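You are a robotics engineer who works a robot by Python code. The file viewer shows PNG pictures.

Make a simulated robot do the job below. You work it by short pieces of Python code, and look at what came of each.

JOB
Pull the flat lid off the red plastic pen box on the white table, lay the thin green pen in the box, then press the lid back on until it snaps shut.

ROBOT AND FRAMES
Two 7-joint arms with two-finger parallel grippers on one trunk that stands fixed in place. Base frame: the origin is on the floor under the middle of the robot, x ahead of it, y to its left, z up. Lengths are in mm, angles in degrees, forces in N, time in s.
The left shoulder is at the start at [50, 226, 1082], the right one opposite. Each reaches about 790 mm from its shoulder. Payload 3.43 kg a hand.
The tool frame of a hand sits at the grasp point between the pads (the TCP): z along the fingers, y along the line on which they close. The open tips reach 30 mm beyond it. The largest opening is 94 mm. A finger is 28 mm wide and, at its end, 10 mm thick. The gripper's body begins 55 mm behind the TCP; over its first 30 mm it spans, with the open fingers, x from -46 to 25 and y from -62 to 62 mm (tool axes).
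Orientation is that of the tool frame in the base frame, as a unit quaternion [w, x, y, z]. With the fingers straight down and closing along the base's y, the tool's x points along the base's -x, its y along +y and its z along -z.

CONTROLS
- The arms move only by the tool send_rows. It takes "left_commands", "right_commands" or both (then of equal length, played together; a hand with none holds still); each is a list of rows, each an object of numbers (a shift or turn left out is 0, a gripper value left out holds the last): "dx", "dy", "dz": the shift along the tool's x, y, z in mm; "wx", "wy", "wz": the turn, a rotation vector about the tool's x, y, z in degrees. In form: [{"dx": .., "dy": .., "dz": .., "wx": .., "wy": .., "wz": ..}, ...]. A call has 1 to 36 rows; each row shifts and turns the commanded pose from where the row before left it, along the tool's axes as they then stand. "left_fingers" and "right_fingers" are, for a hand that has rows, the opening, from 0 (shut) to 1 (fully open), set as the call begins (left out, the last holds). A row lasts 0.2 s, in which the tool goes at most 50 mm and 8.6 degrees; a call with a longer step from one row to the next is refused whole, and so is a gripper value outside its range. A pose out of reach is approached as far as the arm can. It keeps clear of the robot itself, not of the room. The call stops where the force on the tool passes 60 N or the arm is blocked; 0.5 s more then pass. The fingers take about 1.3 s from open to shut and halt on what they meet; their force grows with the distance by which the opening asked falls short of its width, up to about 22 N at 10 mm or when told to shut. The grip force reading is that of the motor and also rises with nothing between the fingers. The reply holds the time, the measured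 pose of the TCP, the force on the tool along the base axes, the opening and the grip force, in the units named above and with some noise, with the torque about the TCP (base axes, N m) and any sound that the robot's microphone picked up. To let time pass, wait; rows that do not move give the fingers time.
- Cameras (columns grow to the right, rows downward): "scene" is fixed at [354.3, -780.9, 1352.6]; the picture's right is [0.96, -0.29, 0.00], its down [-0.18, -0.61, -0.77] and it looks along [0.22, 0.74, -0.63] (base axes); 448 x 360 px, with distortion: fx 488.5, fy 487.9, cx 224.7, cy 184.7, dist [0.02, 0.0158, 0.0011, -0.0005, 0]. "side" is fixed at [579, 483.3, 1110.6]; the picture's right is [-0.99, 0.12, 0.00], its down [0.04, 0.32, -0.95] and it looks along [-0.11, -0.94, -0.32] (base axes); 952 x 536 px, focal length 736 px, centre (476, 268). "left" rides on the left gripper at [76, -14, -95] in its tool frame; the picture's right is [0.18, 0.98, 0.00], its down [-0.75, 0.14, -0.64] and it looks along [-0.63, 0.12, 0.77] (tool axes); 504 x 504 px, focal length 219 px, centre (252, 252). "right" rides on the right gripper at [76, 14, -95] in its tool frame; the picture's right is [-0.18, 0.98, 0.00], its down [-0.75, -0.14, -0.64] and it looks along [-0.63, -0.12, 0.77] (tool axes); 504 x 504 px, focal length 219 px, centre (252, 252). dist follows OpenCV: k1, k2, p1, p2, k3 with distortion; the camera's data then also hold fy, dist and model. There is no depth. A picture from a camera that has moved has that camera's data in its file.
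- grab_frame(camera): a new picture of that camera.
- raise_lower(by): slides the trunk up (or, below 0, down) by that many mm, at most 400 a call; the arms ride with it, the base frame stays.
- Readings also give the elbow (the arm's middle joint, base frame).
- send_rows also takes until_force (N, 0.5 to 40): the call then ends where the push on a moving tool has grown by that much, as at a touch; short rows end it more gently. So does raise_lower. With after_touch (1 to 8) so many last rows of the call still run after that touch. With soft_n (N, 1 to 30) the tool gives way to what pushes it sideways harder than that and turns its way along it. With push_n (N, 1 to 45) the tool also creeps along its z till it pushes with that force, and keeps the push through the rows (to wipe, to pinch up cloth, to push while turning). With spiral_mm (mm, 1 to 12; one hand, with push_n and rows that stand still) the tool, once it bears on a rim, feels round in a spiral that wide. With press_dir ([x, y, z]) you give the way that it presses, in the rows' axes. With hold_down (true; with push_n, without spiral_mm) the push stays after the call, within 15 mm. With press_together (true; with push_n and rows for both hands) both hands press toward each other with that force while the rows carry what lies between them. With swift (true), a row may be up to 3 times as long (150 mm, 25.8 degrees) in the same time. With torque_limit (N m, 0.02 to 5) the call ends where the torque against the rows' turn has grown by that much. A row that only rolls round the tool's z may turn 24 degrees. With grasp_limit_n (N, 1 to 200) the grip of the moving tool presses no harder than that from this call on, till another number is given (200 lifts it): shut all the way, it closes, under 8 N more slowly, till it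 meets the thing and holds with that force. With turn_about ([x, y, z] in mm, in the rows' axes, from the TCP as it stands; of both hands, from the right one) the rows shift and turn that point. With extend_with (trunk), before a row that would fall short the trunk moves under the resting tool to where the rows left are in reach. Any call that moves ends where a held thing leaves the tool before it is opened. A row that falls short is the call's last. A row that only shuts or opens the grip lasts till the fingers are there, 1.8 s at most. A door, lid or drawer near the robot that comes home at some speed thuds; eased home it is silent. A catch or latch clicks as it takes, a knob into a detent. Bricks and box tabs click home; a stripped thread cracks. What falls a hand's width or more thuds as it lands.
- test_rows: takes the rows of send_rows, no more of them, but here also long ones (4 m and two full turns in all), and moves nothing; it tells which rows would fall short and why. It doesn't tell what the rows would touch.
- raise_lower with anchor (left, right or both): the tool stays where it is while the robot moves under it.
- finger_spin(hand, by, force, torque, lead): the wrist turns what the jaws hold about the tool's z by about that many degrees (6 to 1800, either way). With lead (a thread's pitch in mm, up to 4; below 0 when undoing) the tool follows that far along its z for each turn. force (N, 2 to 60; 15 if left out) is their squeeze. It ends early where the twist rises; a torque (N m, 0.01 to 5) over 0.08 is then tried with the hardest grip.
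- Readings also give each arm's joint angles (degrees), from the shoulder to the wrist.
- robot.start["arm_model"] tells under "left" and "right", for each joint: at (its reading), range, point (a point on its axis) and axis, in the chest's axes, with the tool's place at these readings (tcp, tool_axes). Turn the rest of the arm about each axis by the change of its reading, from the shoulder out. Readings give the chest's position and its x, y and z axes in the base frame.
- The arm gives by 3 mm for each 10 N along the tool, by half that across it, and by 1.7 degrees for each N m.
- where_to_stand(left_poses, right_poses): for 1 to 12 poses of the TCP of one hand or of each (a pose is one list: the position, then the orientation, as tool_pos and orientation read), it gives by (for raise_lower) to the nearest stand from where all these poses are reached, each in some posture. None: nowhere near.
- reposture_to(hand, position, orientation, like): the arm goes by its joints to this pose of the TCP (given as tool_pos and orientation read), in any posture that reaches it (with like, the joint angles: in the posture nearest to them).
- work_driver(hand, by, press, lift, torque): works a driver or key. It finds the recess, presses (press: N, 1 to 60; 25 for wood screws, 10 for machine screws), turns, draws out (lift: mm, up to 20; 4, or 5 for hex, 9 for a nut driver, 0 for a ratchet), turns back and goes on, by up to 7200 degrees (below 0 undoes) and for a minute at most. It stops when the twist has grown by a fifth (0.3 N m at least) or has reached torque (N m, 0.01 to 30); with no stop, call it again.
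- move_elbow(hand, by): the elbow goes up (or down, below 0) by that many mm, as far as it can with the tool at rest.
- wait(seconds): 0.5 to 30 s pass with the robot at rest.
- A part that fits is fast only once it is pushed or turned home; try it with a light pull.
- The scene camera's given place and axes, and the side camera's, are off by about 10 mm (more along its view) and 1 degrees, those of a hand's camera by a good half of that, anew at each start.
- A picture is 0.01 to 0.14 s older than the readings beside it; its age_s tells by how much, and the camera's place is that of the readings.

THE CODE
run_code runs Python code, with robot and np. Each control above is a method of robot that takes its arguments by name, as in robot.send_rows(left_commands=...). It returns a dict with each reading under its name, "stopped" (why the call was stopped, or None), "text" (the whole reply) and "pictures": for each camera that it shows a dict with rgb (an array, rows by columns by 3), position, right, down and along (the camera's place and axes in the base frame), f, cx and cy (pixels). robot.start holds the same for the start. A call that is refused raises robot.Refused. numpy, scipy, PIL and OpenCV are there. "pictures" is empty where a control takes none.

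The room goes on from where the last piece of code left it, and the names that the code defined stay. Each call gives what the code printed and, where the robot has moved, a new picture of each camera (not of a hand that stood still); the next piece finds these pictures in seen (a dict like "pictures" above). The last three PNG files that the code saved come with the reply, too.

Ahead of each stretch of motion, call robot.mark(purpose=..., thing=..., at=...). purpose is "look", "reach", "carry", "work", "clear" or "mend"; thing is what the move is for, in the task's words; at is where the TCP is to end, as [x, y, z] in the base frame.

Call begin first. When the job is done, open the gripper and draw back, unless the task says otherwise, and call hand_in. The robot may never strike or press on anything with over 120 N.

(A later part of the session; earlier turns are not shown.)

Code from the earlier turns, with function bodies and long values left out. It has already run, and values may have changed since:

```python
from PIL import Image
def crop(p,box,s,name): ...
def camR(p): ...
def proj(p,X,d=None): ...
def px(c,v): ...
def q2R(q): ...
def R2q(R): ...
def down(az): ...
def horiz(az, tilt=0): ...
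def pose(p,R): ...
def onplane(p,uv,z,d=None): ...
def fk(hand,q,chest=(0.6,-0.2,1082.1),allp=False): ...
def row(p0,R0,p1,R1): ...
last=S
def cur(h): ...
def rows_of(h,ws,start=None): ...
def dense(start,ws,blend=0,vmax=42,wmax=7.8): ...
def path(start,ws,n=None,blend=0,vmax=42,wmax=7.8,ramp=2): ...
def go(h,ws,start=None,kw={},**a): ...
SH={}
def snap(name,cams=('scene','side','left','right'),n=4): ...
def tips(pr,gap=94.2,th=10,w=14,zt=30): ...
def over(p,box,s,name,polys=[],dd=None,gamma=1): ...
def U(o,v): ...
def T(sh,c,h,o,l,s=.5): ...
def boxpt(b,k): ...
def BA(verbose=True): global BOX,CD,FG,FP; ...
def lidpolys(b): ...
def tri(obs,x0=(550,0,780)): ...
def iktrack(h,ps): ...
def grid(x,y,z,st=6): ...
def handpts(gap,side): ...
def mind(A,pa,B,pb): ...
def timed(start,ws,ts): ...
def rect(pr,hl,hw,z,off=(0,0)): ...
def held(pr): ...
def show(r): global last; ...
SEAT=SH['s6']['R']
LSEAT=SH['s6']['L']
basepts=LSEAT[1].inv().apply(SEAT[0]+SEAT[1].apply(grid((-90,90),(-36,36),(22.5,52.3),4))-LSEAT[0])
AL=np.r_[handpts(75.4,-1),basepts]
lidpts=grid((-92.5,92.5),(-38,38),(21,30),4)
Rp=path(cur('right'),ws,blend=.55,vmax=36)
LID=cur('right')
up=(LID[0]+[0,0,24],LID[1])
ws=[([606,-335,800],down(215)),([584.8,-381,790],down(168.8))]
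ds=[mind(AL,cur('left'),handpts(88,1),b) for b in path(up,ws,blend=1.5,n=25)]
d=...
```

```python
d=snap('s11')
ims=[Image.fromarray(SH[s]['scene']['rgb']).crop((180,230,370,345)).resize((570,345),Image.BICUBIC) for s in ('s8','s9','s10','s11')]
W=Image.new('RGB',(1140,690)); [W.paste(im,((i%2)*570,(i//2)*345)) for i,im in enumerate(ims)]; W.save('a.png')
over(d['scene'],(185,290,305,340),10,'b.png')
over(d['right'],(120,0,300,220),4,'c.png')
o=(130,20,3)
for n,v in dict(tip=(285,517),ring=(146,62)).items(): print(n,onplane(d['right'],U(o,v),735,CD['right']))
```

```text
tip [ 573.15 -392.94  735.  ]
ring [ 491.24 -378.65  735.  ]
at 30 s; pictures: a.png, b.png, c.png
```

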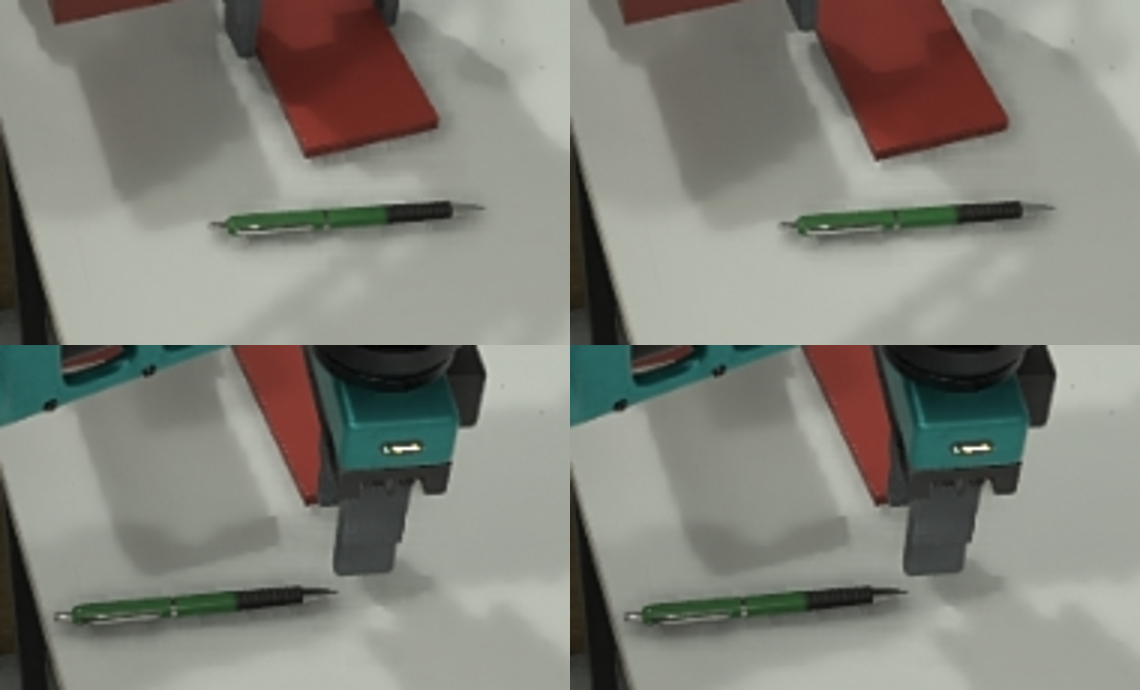

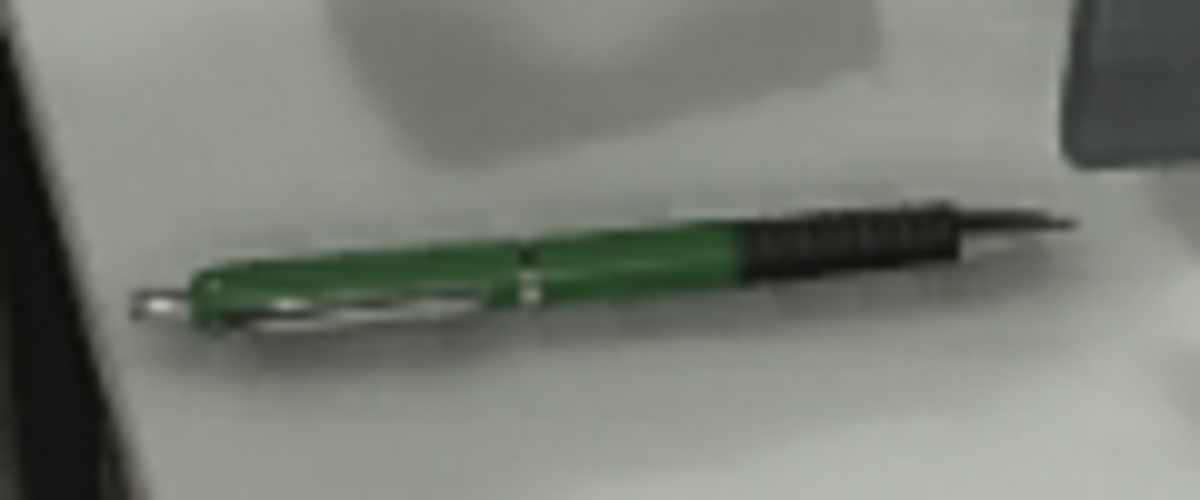

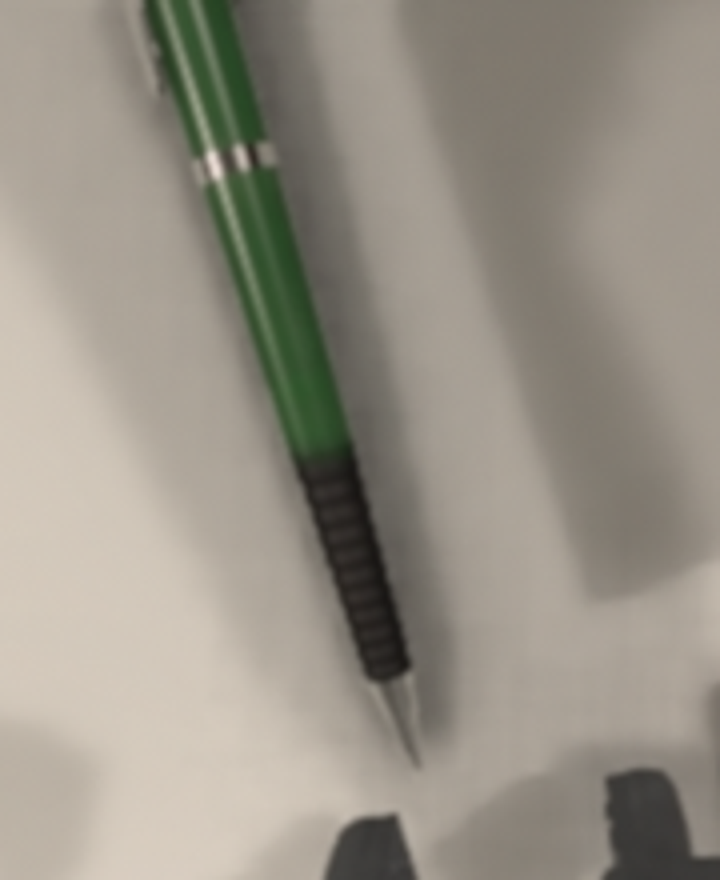

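```python
o=(185,290,10)
pp={n:onplane(d['scene'],U(o,v),735,CD['scene']) for n,v in dict(tip=(1080,222),ring=(527,275),btn=(132,306)).items()}; print(pp)
print(tri([('s11','scene',U(o,(1080,222))),('s11','right',U((120,0,4),(420,768)))]))
print(tri([('s11','scene',U(o,(527,275))),('s11','right',U((120,0,4),(237,166)))]))
c=(pp['tip']+pp['btn'])/2; v=pp['btn']-pp['tip']; az=np.degrees(np.arctan2(v[1],v[0])); print(c,az)
PG=np.array([502.5,-380.6,761.5]); PA=169.6
print(mind(AL,cur('left'),handpts(32,1),(PG,down(PA))))
if np.linalg.norm(c[:2]-PG[:2])<4:
    robot.mark(purpose='reach',thing='thin green pen',at=[float(v) for v in PG])
    go('right',[(PG+[0,0,22],down(PA))],vmax=28)
    d=snap('s12')
    over(d['right'],(130,20,380,320),3,'a.png',[PG[None]-[0,0,26.5],cur('right')[0][None]*[1,1,0]+[0,0,735]],CD['right'],gamma=.8)
```

```text
{'tip': array([ 573.65, -396.08,  735.  ]), 'ring': array([ 490.99, -381.72,  735.  ]), 'btn': array([ 433.14, -370.37,  735.  ])}
(array([ 574.41, -393.89,  731.35]), array([-0.28,  0.14,  0.06,  0.14]))
(array([ 491.13, -379.24,  731.62]), array([-0.42, -0.05, -0.  ,  0.11]))
[ 503.4  -383.23  735.  ] 169.63459982249233
32.328877858922844
time: 31.5
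left_tool_pos: [494.7, -144.4, 815.9]
left_orientation: [0.5, 0.5, -0.5, 0.5]
left_ft_force: [-0.6, -0.8, -0.7]
left_ft_torque: [0.02, 0.03, -0.01]
left_finger_gap: 75.4
left_finger_force: 21.9
right_tool_pos: [502.9, -382.2, 783.2]
right_orientation: [-0.003, 0.092, 0.996, 0.002]
right_ft_force: [-0.2, -0.2, -0.2]
right_ft_torque: [0.01, -0.03, -0.03]
right_finger_gap: 31.9
right_finger_force: 0.0 
stopped: None
at 31 s; pictures: scene, right, side, a.png
```

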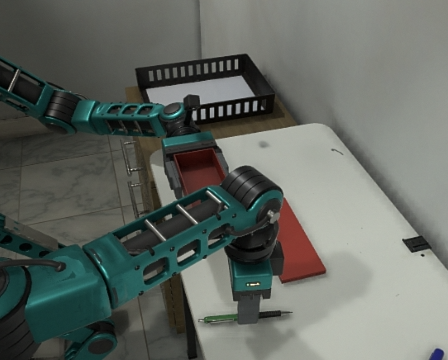

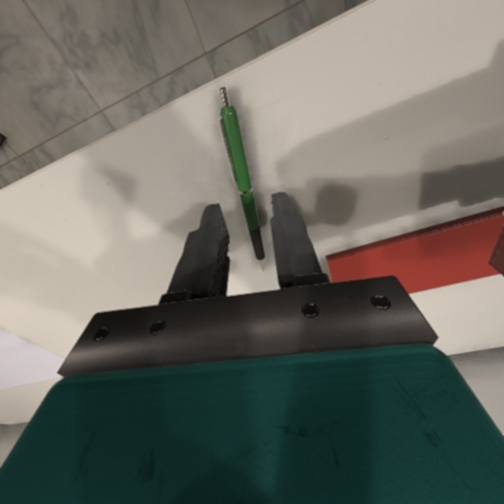

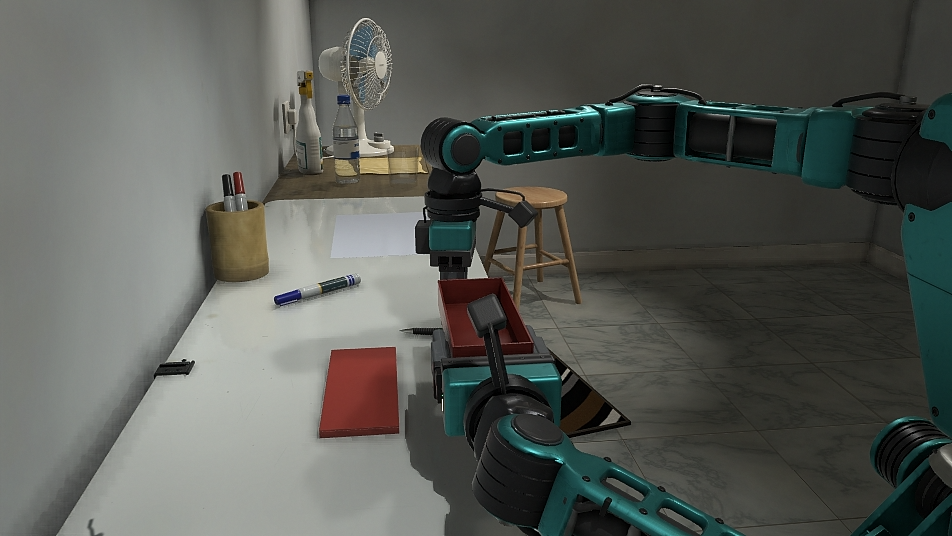

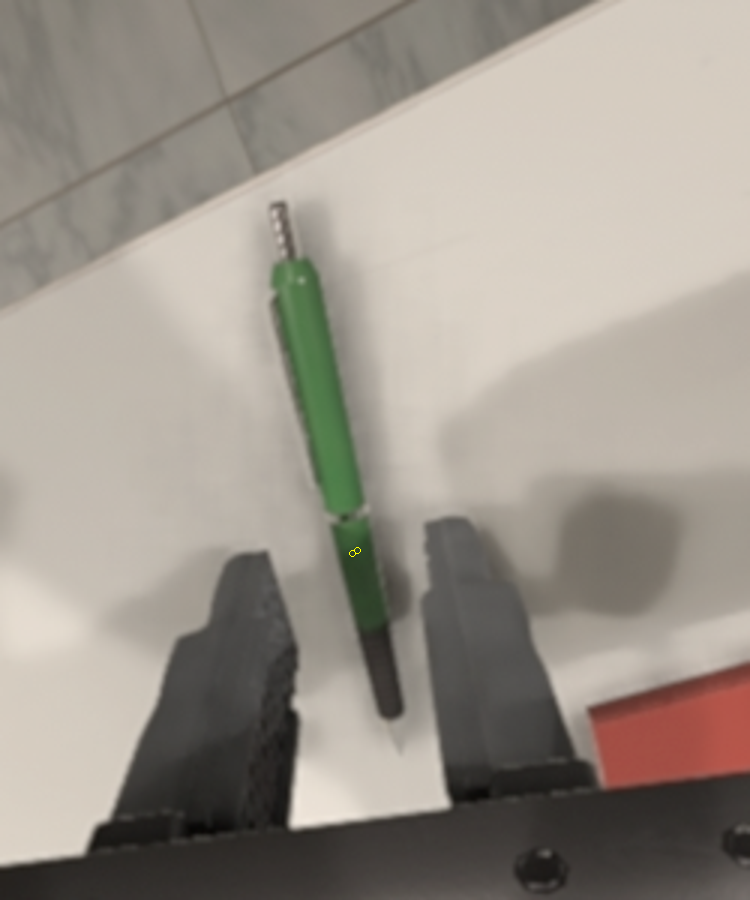

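```python
go('right',[([502.9,-381.8,761.3],down(PA))],n=5,kw=dict(until_force=4))
show(robot.send_rows(right_commands=[{}],right_fingers=0))
d=snap('s13')
over(d['right'],(130,20,380,320),3,'a.png',[],CD['right'],gamma=.8)
over(d['scene'],(185,280,305,340),10,'b.png')
```

```text
time: 32.9
left_tool_pos: [494.8, -144.2, 815.9]
left_orientation: [0.5, 0.5, -0.499, 0.5]
left_ft_force: [-0.5, 0.3, -0.4]
left_ft_torque: [-0.01, -0.02, 0.02]
left_finger_gap: 75.4
left_finger_force: 22.0
right_tool_pos: [502.2, -381.0, 762.5]
right_orientation: [0.001, 0.088, 0.996, -0.002]
right_ft_force: [0.1, 0.4, -0.4]
right_ft_torque: [-0.01, 0.03, 0.01]
right_finger_gap: 31.9
right_finger_force: 0.0 
stopped: None
time: 33.6
left_tool_pos: [494.7, -144.3, 815.9]
left_orientation: [0.5, 0.5, -0.5, 0.5]
left_ft_force: [0.0, 0.3, -0.5]
left_mean force: [-0.02, 0.05, -0.2]
left_ft_torque: [0.03, 0.02, 0.02]
left_finger_gap: 75.4
left_finger_force: 21.9
right_tool_pos: [502.2, -381.0, 762.4]
right_orientation: [0.0, 0.088, 0.996, -0.002]
right_ft_force: [0.5, -0.3, -0.1]
right_mean force: [-0.05, -0.2, 0.04]
right_ft_torque: [0.0, 0.04, -0.01]
right_finger_gap: 8.6
right_finger_force: 22.2 
stopped: None
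at 34 s; pictures: scene, right, side, a.png, b.png
```

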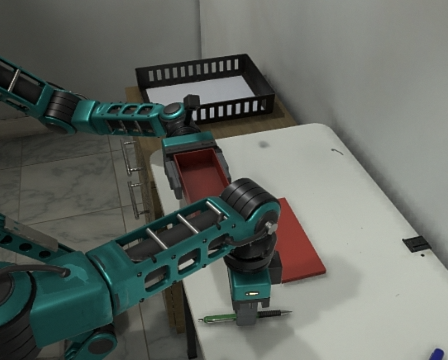

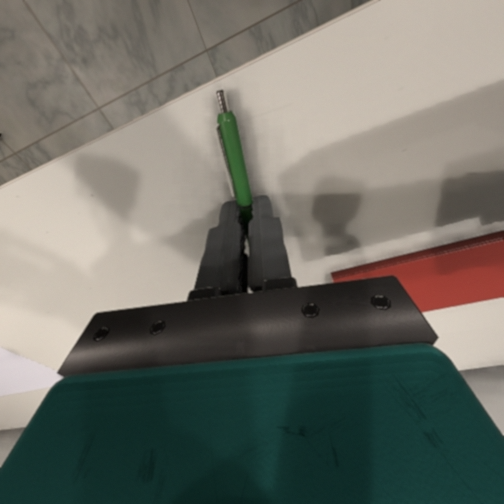

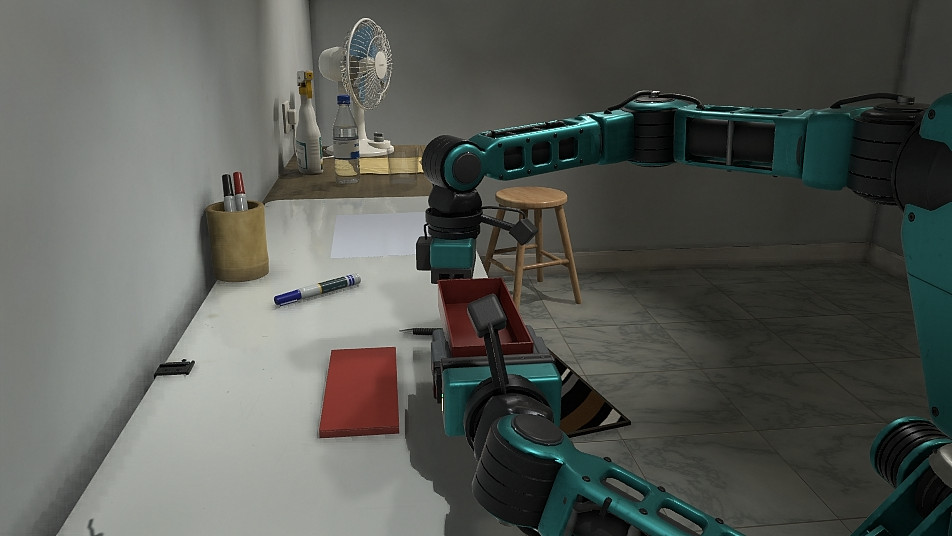

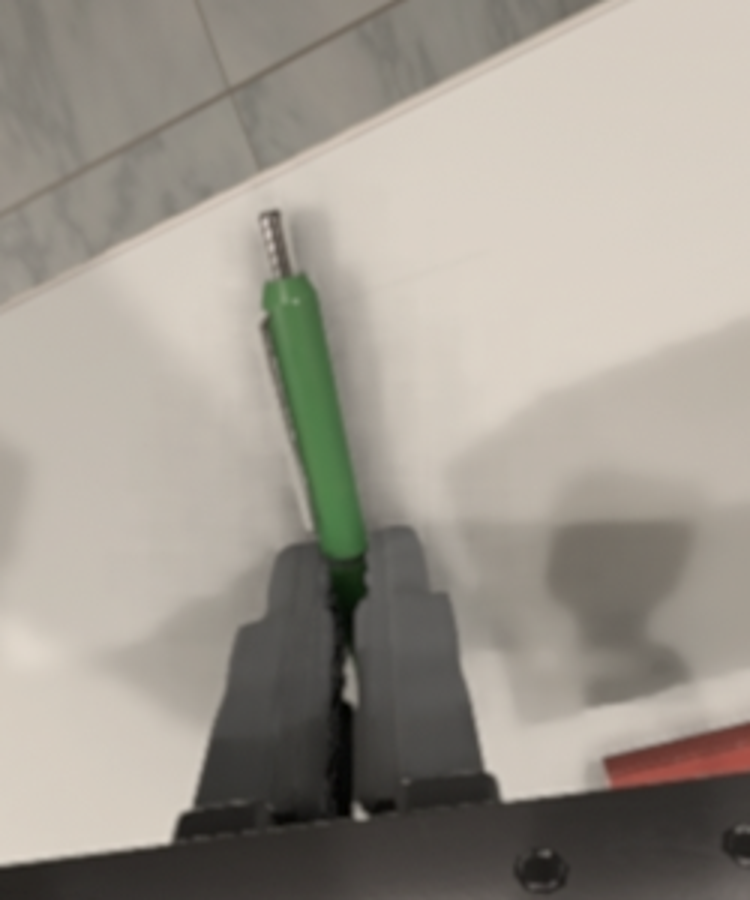

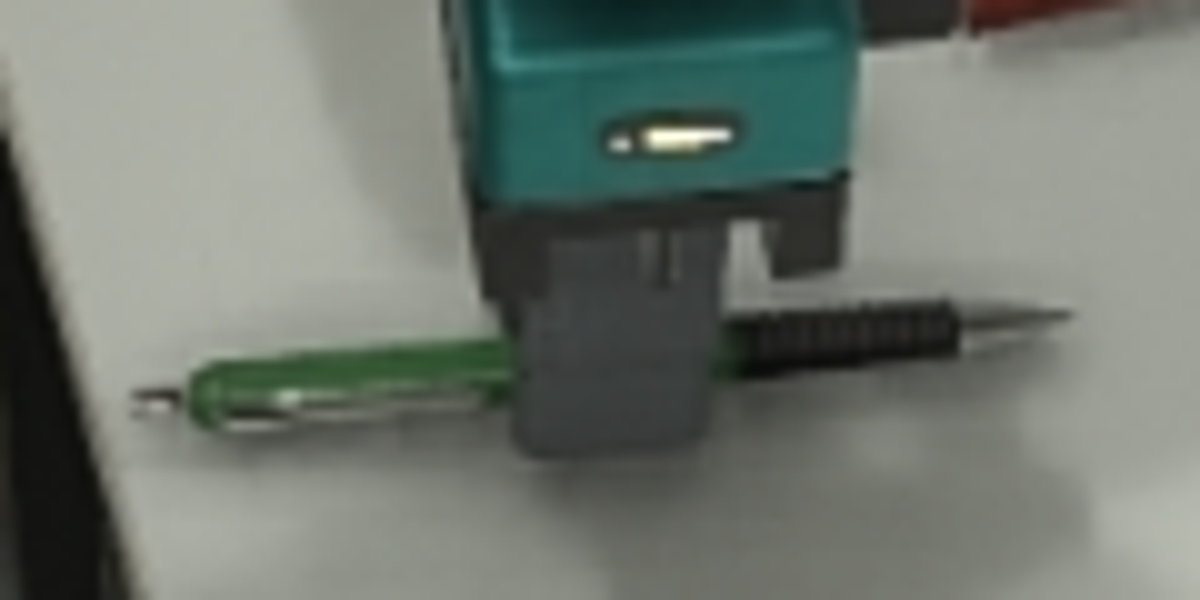

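```python
penpts=grid((-73,73),(-6,6),(22,33),4)
p0=cur('right'); st=(p0[0]+[0,0,16],p0[1])
ws=[([508,-368,902],down(212)),([495,-192,893],down(270))]
ds=[mind(AL,cur('left'),np.r_[handpts(9,1),penpts],b) for b in path(st,ws,blend=.9,n=30)]; print(np.round(ds))
if min(ds)>12:
    robot.mark(purpose='carry',thing='thin green pen, into the red pen box',at=[495,-192,848])
    show(robot.send_rows(right_commands=[{'dz':-5},{'dz':-11}]))
    if last['right_finger_gap']>8:
        go('right',ws,blend=.9)
    d=snap('s14')
    over(d['left'],(100,60,400,340),3,'a.png',[],CD['left'],gamma=.7)
```

```text
[32. 32. 34. 39. 44. 50. 58. 66. 69. 67. 62. 56. 49. 42. 34. 27. 24. 23. 22. 22. 21. 21. 20. 19. 19. 18. 18. 17. 16. 16.]
time: 34.4
left_tool_pos: [494.7, -144.3, 815.9]
left_orientation: [0.5, 0.5, -0.5, 0.5]
left_ft_force: [0.4, -0.8, -0.4]
left_ft_torque: [0.0, -0.01, 0.0]
left_finger_gap: 75.4
left_finger_force: 21.5
right_tool_pos: [501.9, -380.8, 779.5]
right_orientation: [0.001, 0.088, 0.996, -0.002]
right_ft_force: [-0.6, 0.8, 0.2]
right_ft_torque: [0.0, 0.01, 0.03]
right_finger_gap: 8.5
right_finger_force: 22.0 
stopped: None
time: 37.9
left_tool_pos: [494.8, -144.2, 815.9]
left_orientation: [0.501, 0.501, -0.499, 0.5]
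left_ft_force: [-0.6, -0.9, -1.3]
left_ft_torque: [0.01, 0.02, 0.0]
left_finger_gap: 75.4
left_finger_force: 21.7
right_tool_pos: [496.8, -191.9, 891.7]
right_orientation: [-0.001, 0.707, -0.707, -0.001]
right_ft_force: [0.3, 0.1, -0.6]
right_ft_torque: [0.03, 0.02, 0.01]
right_finger_gap: 8.5
right_finger_force: 22.2 
stopped: None
at 38 s; pictures: scene, right, side, a.png
```

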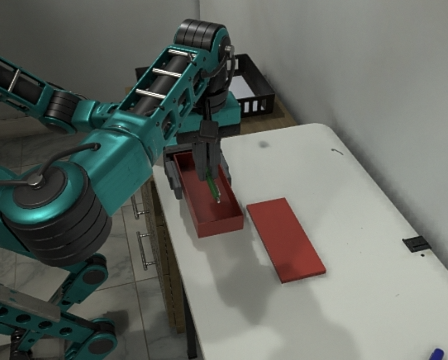

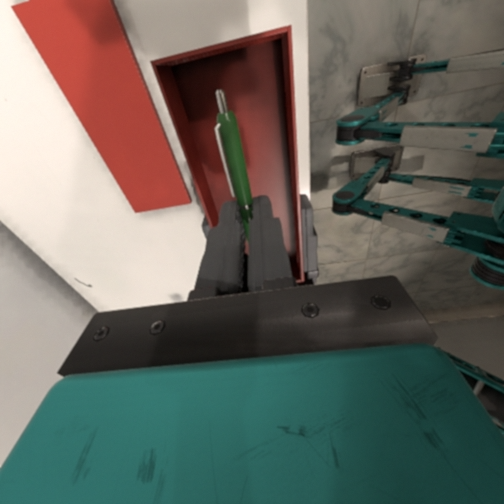

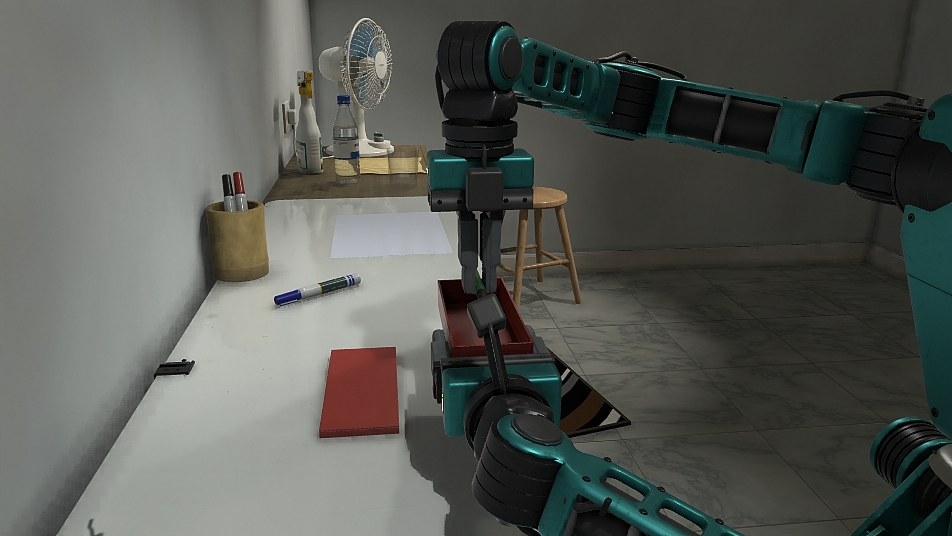

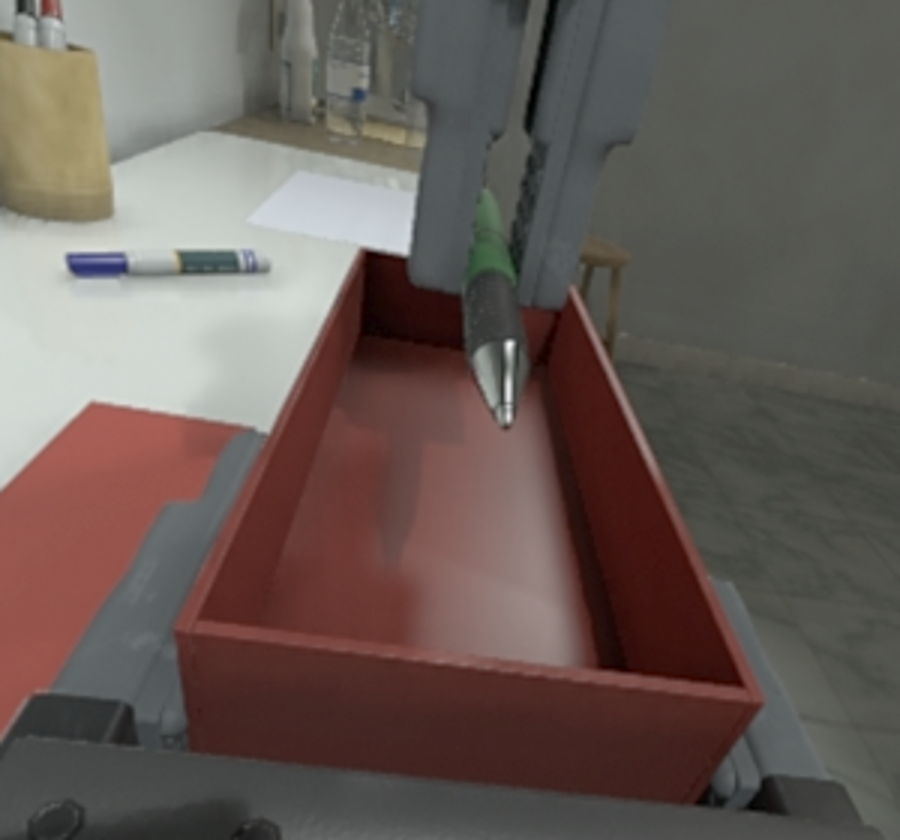

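```python
go('right',[([495.3,-192,854],down(270))],n=5)
dz=cur('right')[0][2]-847.8
show(robot.send_rows(right_commands=[{'dz':float(dz/4)}]*4,until_force=2))
robot.mark(purpose='clear',thing='thin green pen',at=[495.3,-192,895])
show(robot.send_rows(right_commands=[{}],right_fingers=0.24))
d=snap('s15')
over(d['left'],(100,60,400,340),3,'a.png',[],CD['left'],gamma=.7)
```

```text
time: 39.1
left_tool_pos: [494.7, -144.3, 816.0]
left_orientation: [0.5, 0.501, -0.499, 0.501]
left_ft_force: [0.3, 0.1, -0.2]
left_ft_torque: [0.03, 0.02, -0.04]
left_finger_gap: 75.4
left_finger_force: 22.0
right_tool_pos: [494.8, -193.5, 854.1]
right_orientation: [0.002, -0.706, 0.708, 0.002]
right_ft_force: [0.5, -0.5, -0.6]
right_ft_torque: [0.01, -0.01, 0.01]
right_finger_gap: 8.5
right_finger_force: 22.0 
stopped: None
time: 40.3
left_tool_pos: [494.8, -144.3, 815.9]
left_orientation: [0.5, 0.5, -0.499, 0.5]
left_ft_force: [0.4, 0.0, -0.4]
left_ft_torque: [0.01, 0.0, -0.02]
left_finger_gap: 75.4
left_finger_force: 22.1
right_tool_pos: [494.4, -192.8, 847.6]
right_orientation: [0.001, -0.706, 0.708, 0.003]
right_ft_force: [-0.8, 0.8, 0.8]
right_ft_torque: [-0.01, 0.01, 0.01]
right_finger_gap: 8.5
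right_finger_force: 21.7 
stopped: None
time: 41.1
left_tool_pos: [494.7, -144.3, 816.0]
left_orientation: [0.5, 0.5, -0.499, 0.5]
left_ft_force: [-0.8, 0.6, 0.1]
left_mean force: [0.13, 0.09, -0.6]
left_ft_torque: [0.02, -0.02, -0.03]
left_finger_gap: 75.4
left_finger_force: 21.9
right_tool_pos: [494.5, -192.9, 847.4]
right_orientation: [0.001, -0.706, 0.708, 0.003]
right_ft_force: [0.4, -0.7, 0.6]
right_mean force: [0.2, -0.24, -0.02]
right_ft_torque: [-0.02, -0.02, 0.0]
right_finger_gap: 23.0
right_finger_force: 0.1 
stopped: None
at 41 s; pictures: scene, right, left, side, a.png
```

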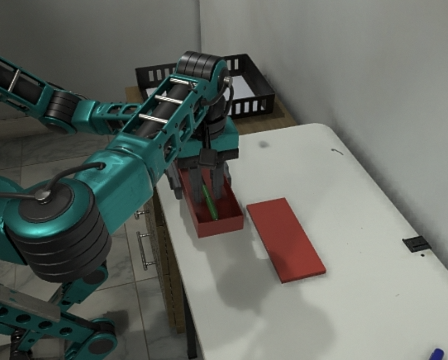

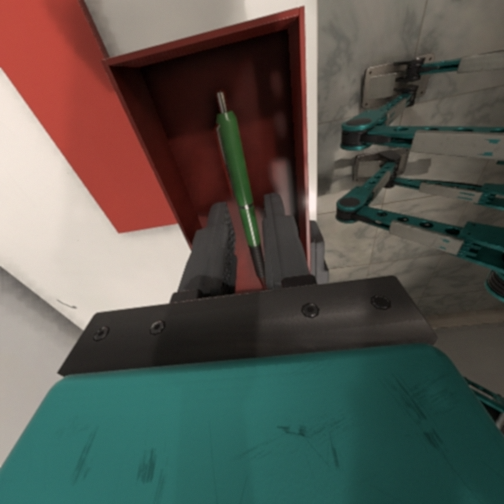

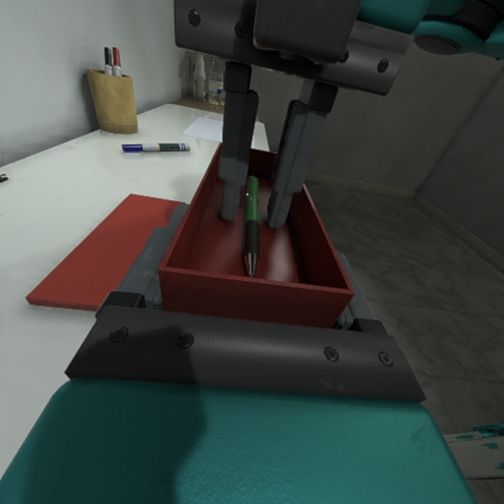

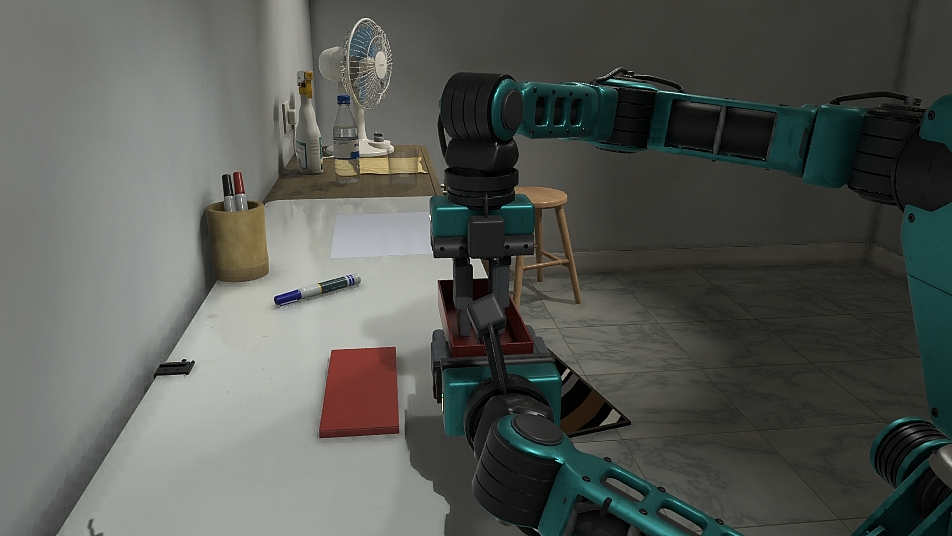

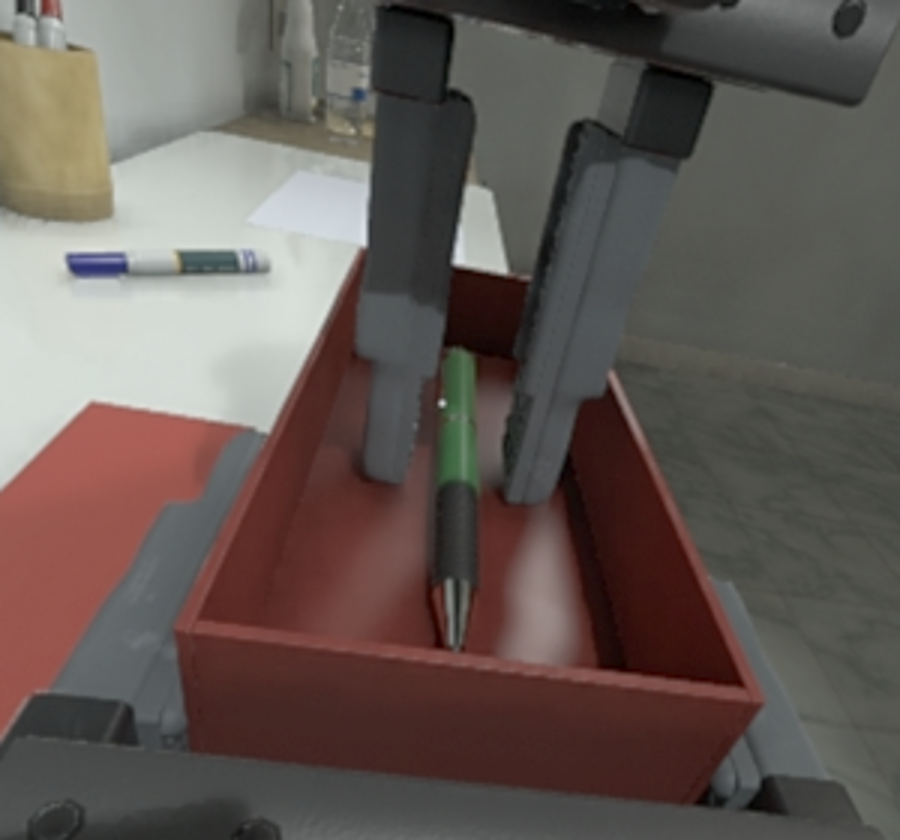

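```python
go('right',[([495,-193,892],down(270))],n=3,ramp=1)
ws=[([622,-242,895],down(270)),(LID[0]+[0,0,24],LID[1])]
ds=[mind(AL,cur('left'),handpts(90,1),b) for b in path(cur('right'),ws,blend=.55,vmax=36,n=25)]; print(np.round(ds))
if min(ds)>10:
    robot.mark(purpose='reach',thing='flat lid',at=[float(v) for v in LID[0]+[0,0,.8]])
    go('right',ws,blend=.55,vmax=36,kw=dict(right_fingers=0.95))
    d=snap('s16')
    def cmp(a,b,box,s,name):
        g=lambda p:np.array(Image.fromarray(p['rgb']).crop(box).resize(((box[2]-box[0])*s,(box[3]-box[1])*s),Image.BICUBIC)).astype(float)
        Image.fromarray(((g(a)+g(b))/2).astype(np.uint8)).save(name)
    cmp(SH['s9']['right'],d['right'],(100,0,400,320),3,'a.png')
```

```text
time: 42.1
left_tool_pos: [494.7, -144.3, 815.9]
left_orientation: [0.501, 0.5, -0.5, 0.499]
left_ft_force: [0.2, 0.4, -0.9]
left_ft_torque: [0.01, 0.01, -0.01]
left_finger_gap: 75.4
left_finger_force: 22.4
right_tool_pos: [494.2, -192.5, 892.8]
right_orientation: [0.002, 0.707, -0.707, 0.001]
right_ft_force: [0.0, -0.5, -0.8]
right_ft_torque: [0.0, 0.01, -0.01]
right_finger_gap: 23.0
right_finger_force: 0.1 
stopped: None
[21. 19. 20. 20. 20. 20. 20. 21. 21. 21. 22. 26. 30. 32. 33. 34. 32. 29. 29. 29. 28. 28. 25. 24. 24.]
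time: 44.4
left_tool_pos: [494.8, -144.3, 816.0]
left_orientation: [0.501, 0.5, -0.5, 0.5]
left_ft_force: [0.9, 0.4, -0.1]
left_ft_torque: [-0.02, 0.01, -0.02]
left_finger_gap: 75.4
left_finger_force: 21.5
right_tool_pos: [620.0, -247.3, 784.0]
right_orientation: [0.0, 0.708, -0.706, 0.006]
right_ft_force: [0.4, 1.0, -0.8]
right_ft_torque: [-0.04, -0.01, 0.01]
right_finger_gap: 88.9
right_finger_force: 0.1 
stopped: None
at 44 s; pictures: scene, right, side, a.png
```

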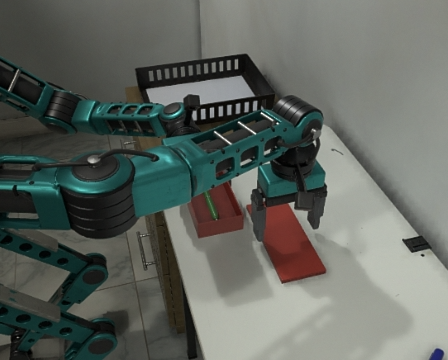

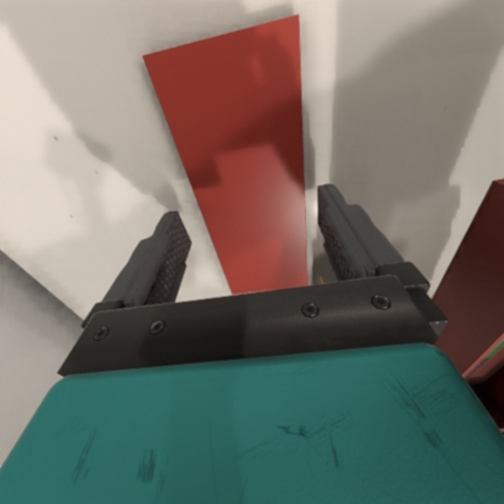

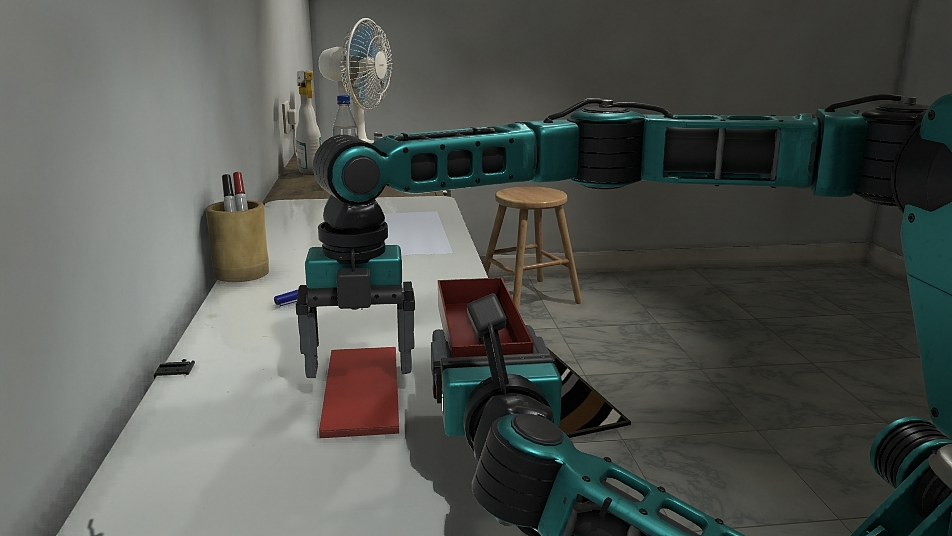

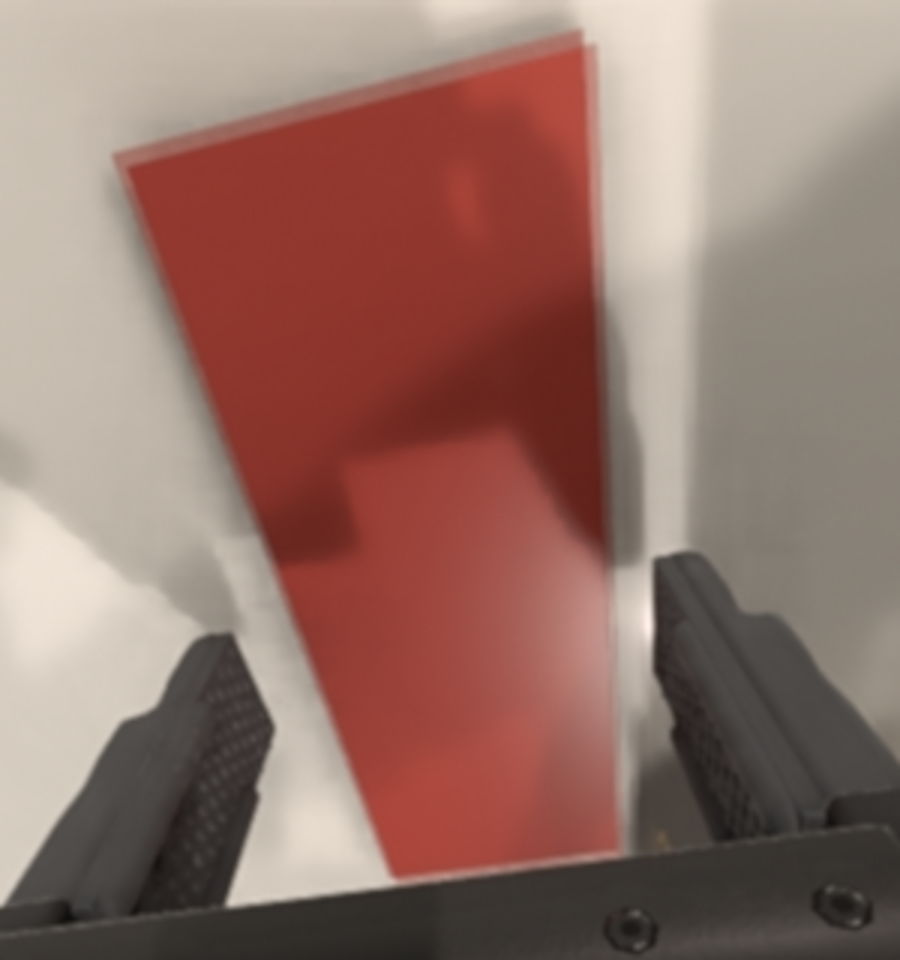

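```python
go('right',[(LID[0]+[0,0,12],down(270)),(LID[0]+[0,0,.7],down(270))],n=5,blend=.05,kw=dict(until_force=3))
show(robot.send_rows(right_commands=[{}],right_fingers=0))
d=snap('s17')
cmp(SH['s6']['right'],d['right'],(100,0,400,320),3,'a.png')
```

```text
time: 45.9
left_tool_pos: [494.7, -144.3, 815.9]
left_orientation: [0.501, 0.501, -0.499, 0.5]
left_ft_force: [-0.1, -0.7, -0.3]
left_ft_torque: [0.03, 0.01, -0.03]
left_finger_gap: 75.4
left_finger_force: 22.0
right_tool_pos: [615.7, -245.9, 761.7]
right_orientation: [0.002, -0.707, 0.707, 0.001]
right_ft_force: [0.0, -0.1, 0.4]
right_ft_torque: [-0.01, 0.04, -0.02]
right_finger_gap: 88.9
right_finger_force: 0.0 
stopped: None
time: 47.0
left_tool_pos: [494.7, -144.3, 815.9]
left_orientation: [0.5, 0.5, -0.5, 0.5]
left_ft_force: [-0.9, -0.1, 0.9]
left_mean force: [0.01, -0.02, -0.27]
left_ft_torque: [0.01, -0.01, 0.01]
left_finger_gap: 75.4
left_finger_force: 21.8
right_tool_pos: [615.7, -246.0, 761.6]
right_orientation: [0.002, -0.707, 0.707, 0.001]
right_ft_force: [0.5, 0.5, 0.1]
right_mean force: [-0.04, -0.15, -0.18]
right_ft_torque: [-0.01, 0.03, -0.04]
right_finger_gap: 76.1
right_finger_force: 21.9 
stopped: None
at 47 s; pictures: scene, right, side, a.png
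```

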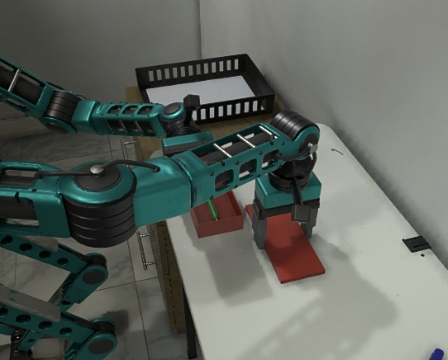

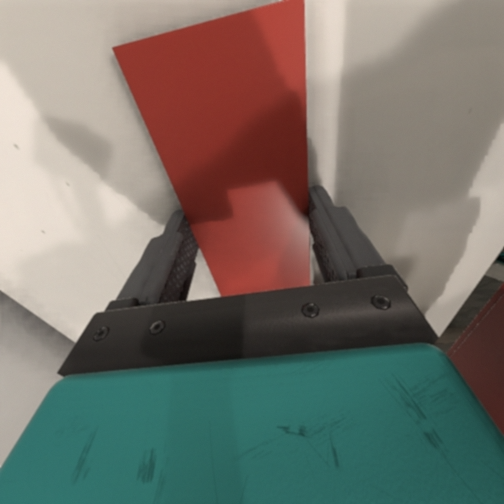

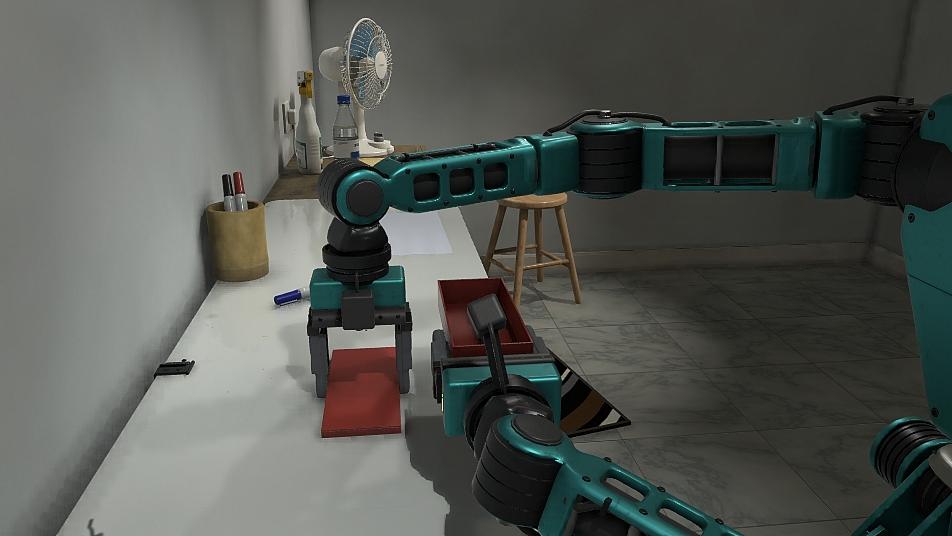

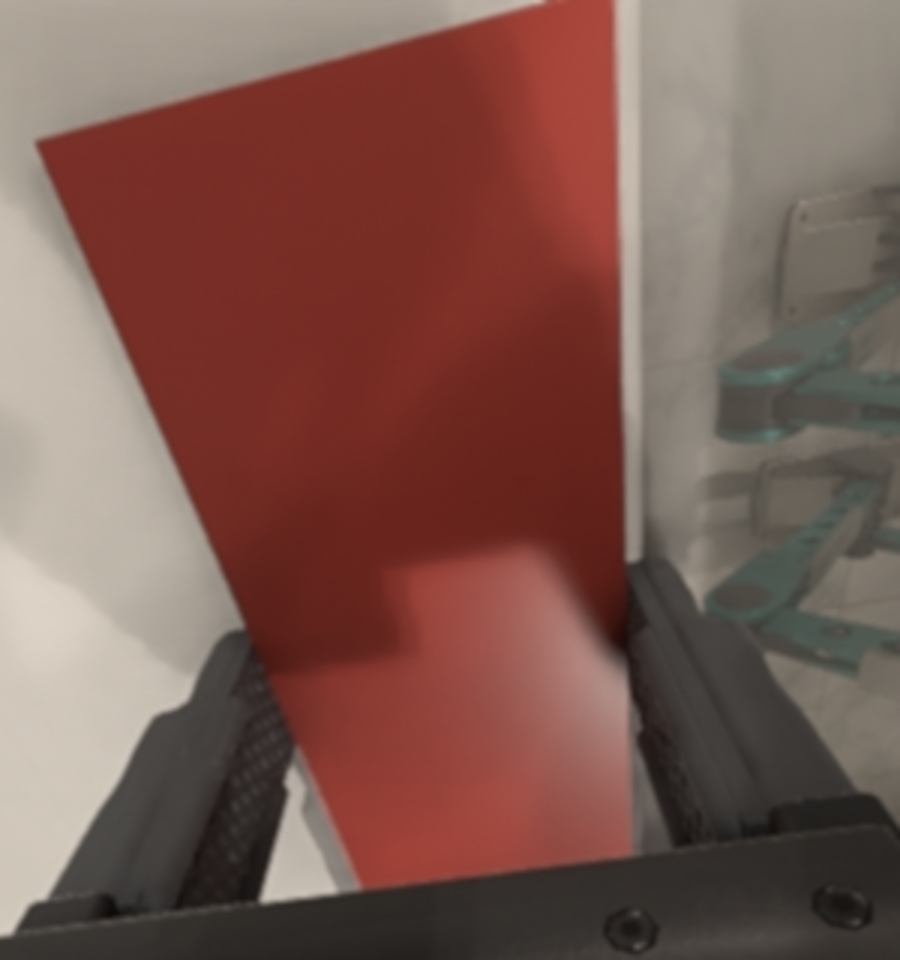

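```python
lidpts=grid((-92.5,92.5),(-38,38),(23,32),4)
ws=[([622,-240,902],down(270)),(SEAT[0]+[12,-4,25],SEAT[1]),(SEAT[0]+[0,0.3,14.5],SEAT[1])]
ds=[mind(AL,cur('left'),np.r_[handpts(76,1),lidpts],b) for b in path(cur('right'),ws,blend=.4,vmax=34,n=25)]; print(np.round(ds))
if min(ds)>4:
    robot.mark(purpose='carry',thing='flat lid, back onto the red pen box',at=[float(v) for v in SEAT[0]+[0,0,2]])
    go('right',ws,blend=.4,vmax=34,ramp=3)
    d=snap('s18')
    over(d['left'],(100,60,420,340),3,'a.png',[],CD['left'],gamma=.7)
    over(d['side'],(400,240,590,420),5,'b.png',gamma=.7)
```

```text
[22. 22. 23. 25. 33. 33. 34. 34. 35. 36. 41. 45. 43. 37. 30. 25. 22. 21. 20. 18. 17. 15. 11.  7.  6.]
time: 49.6
left_tool_pos: [494.7, -144.3, 816.0]
left_orientation: [0.5, 0.501, -0.499, 0.5]
left_ft_force: [0.2, -0.7, 0.1]
left_ft_torque: [0.0, 0.04, -0.03]
left_finger_gap: 75.4
left_finger_force: 21.7
right_tool_pos: [496.2, -189.5, 880.1]
right_orientation: [-0.004, -0.707, 0.708, 0.001]
right_ft_force: [0.1, -0.4, 0.3]
right_ft_torque: [0.02, -0.01, -0.01]
right_finger_gap: 76.1
right_finger_force: 21.6 
stopped: None
at 50 s; pictures: scene, right, side, a.png, b.png
```

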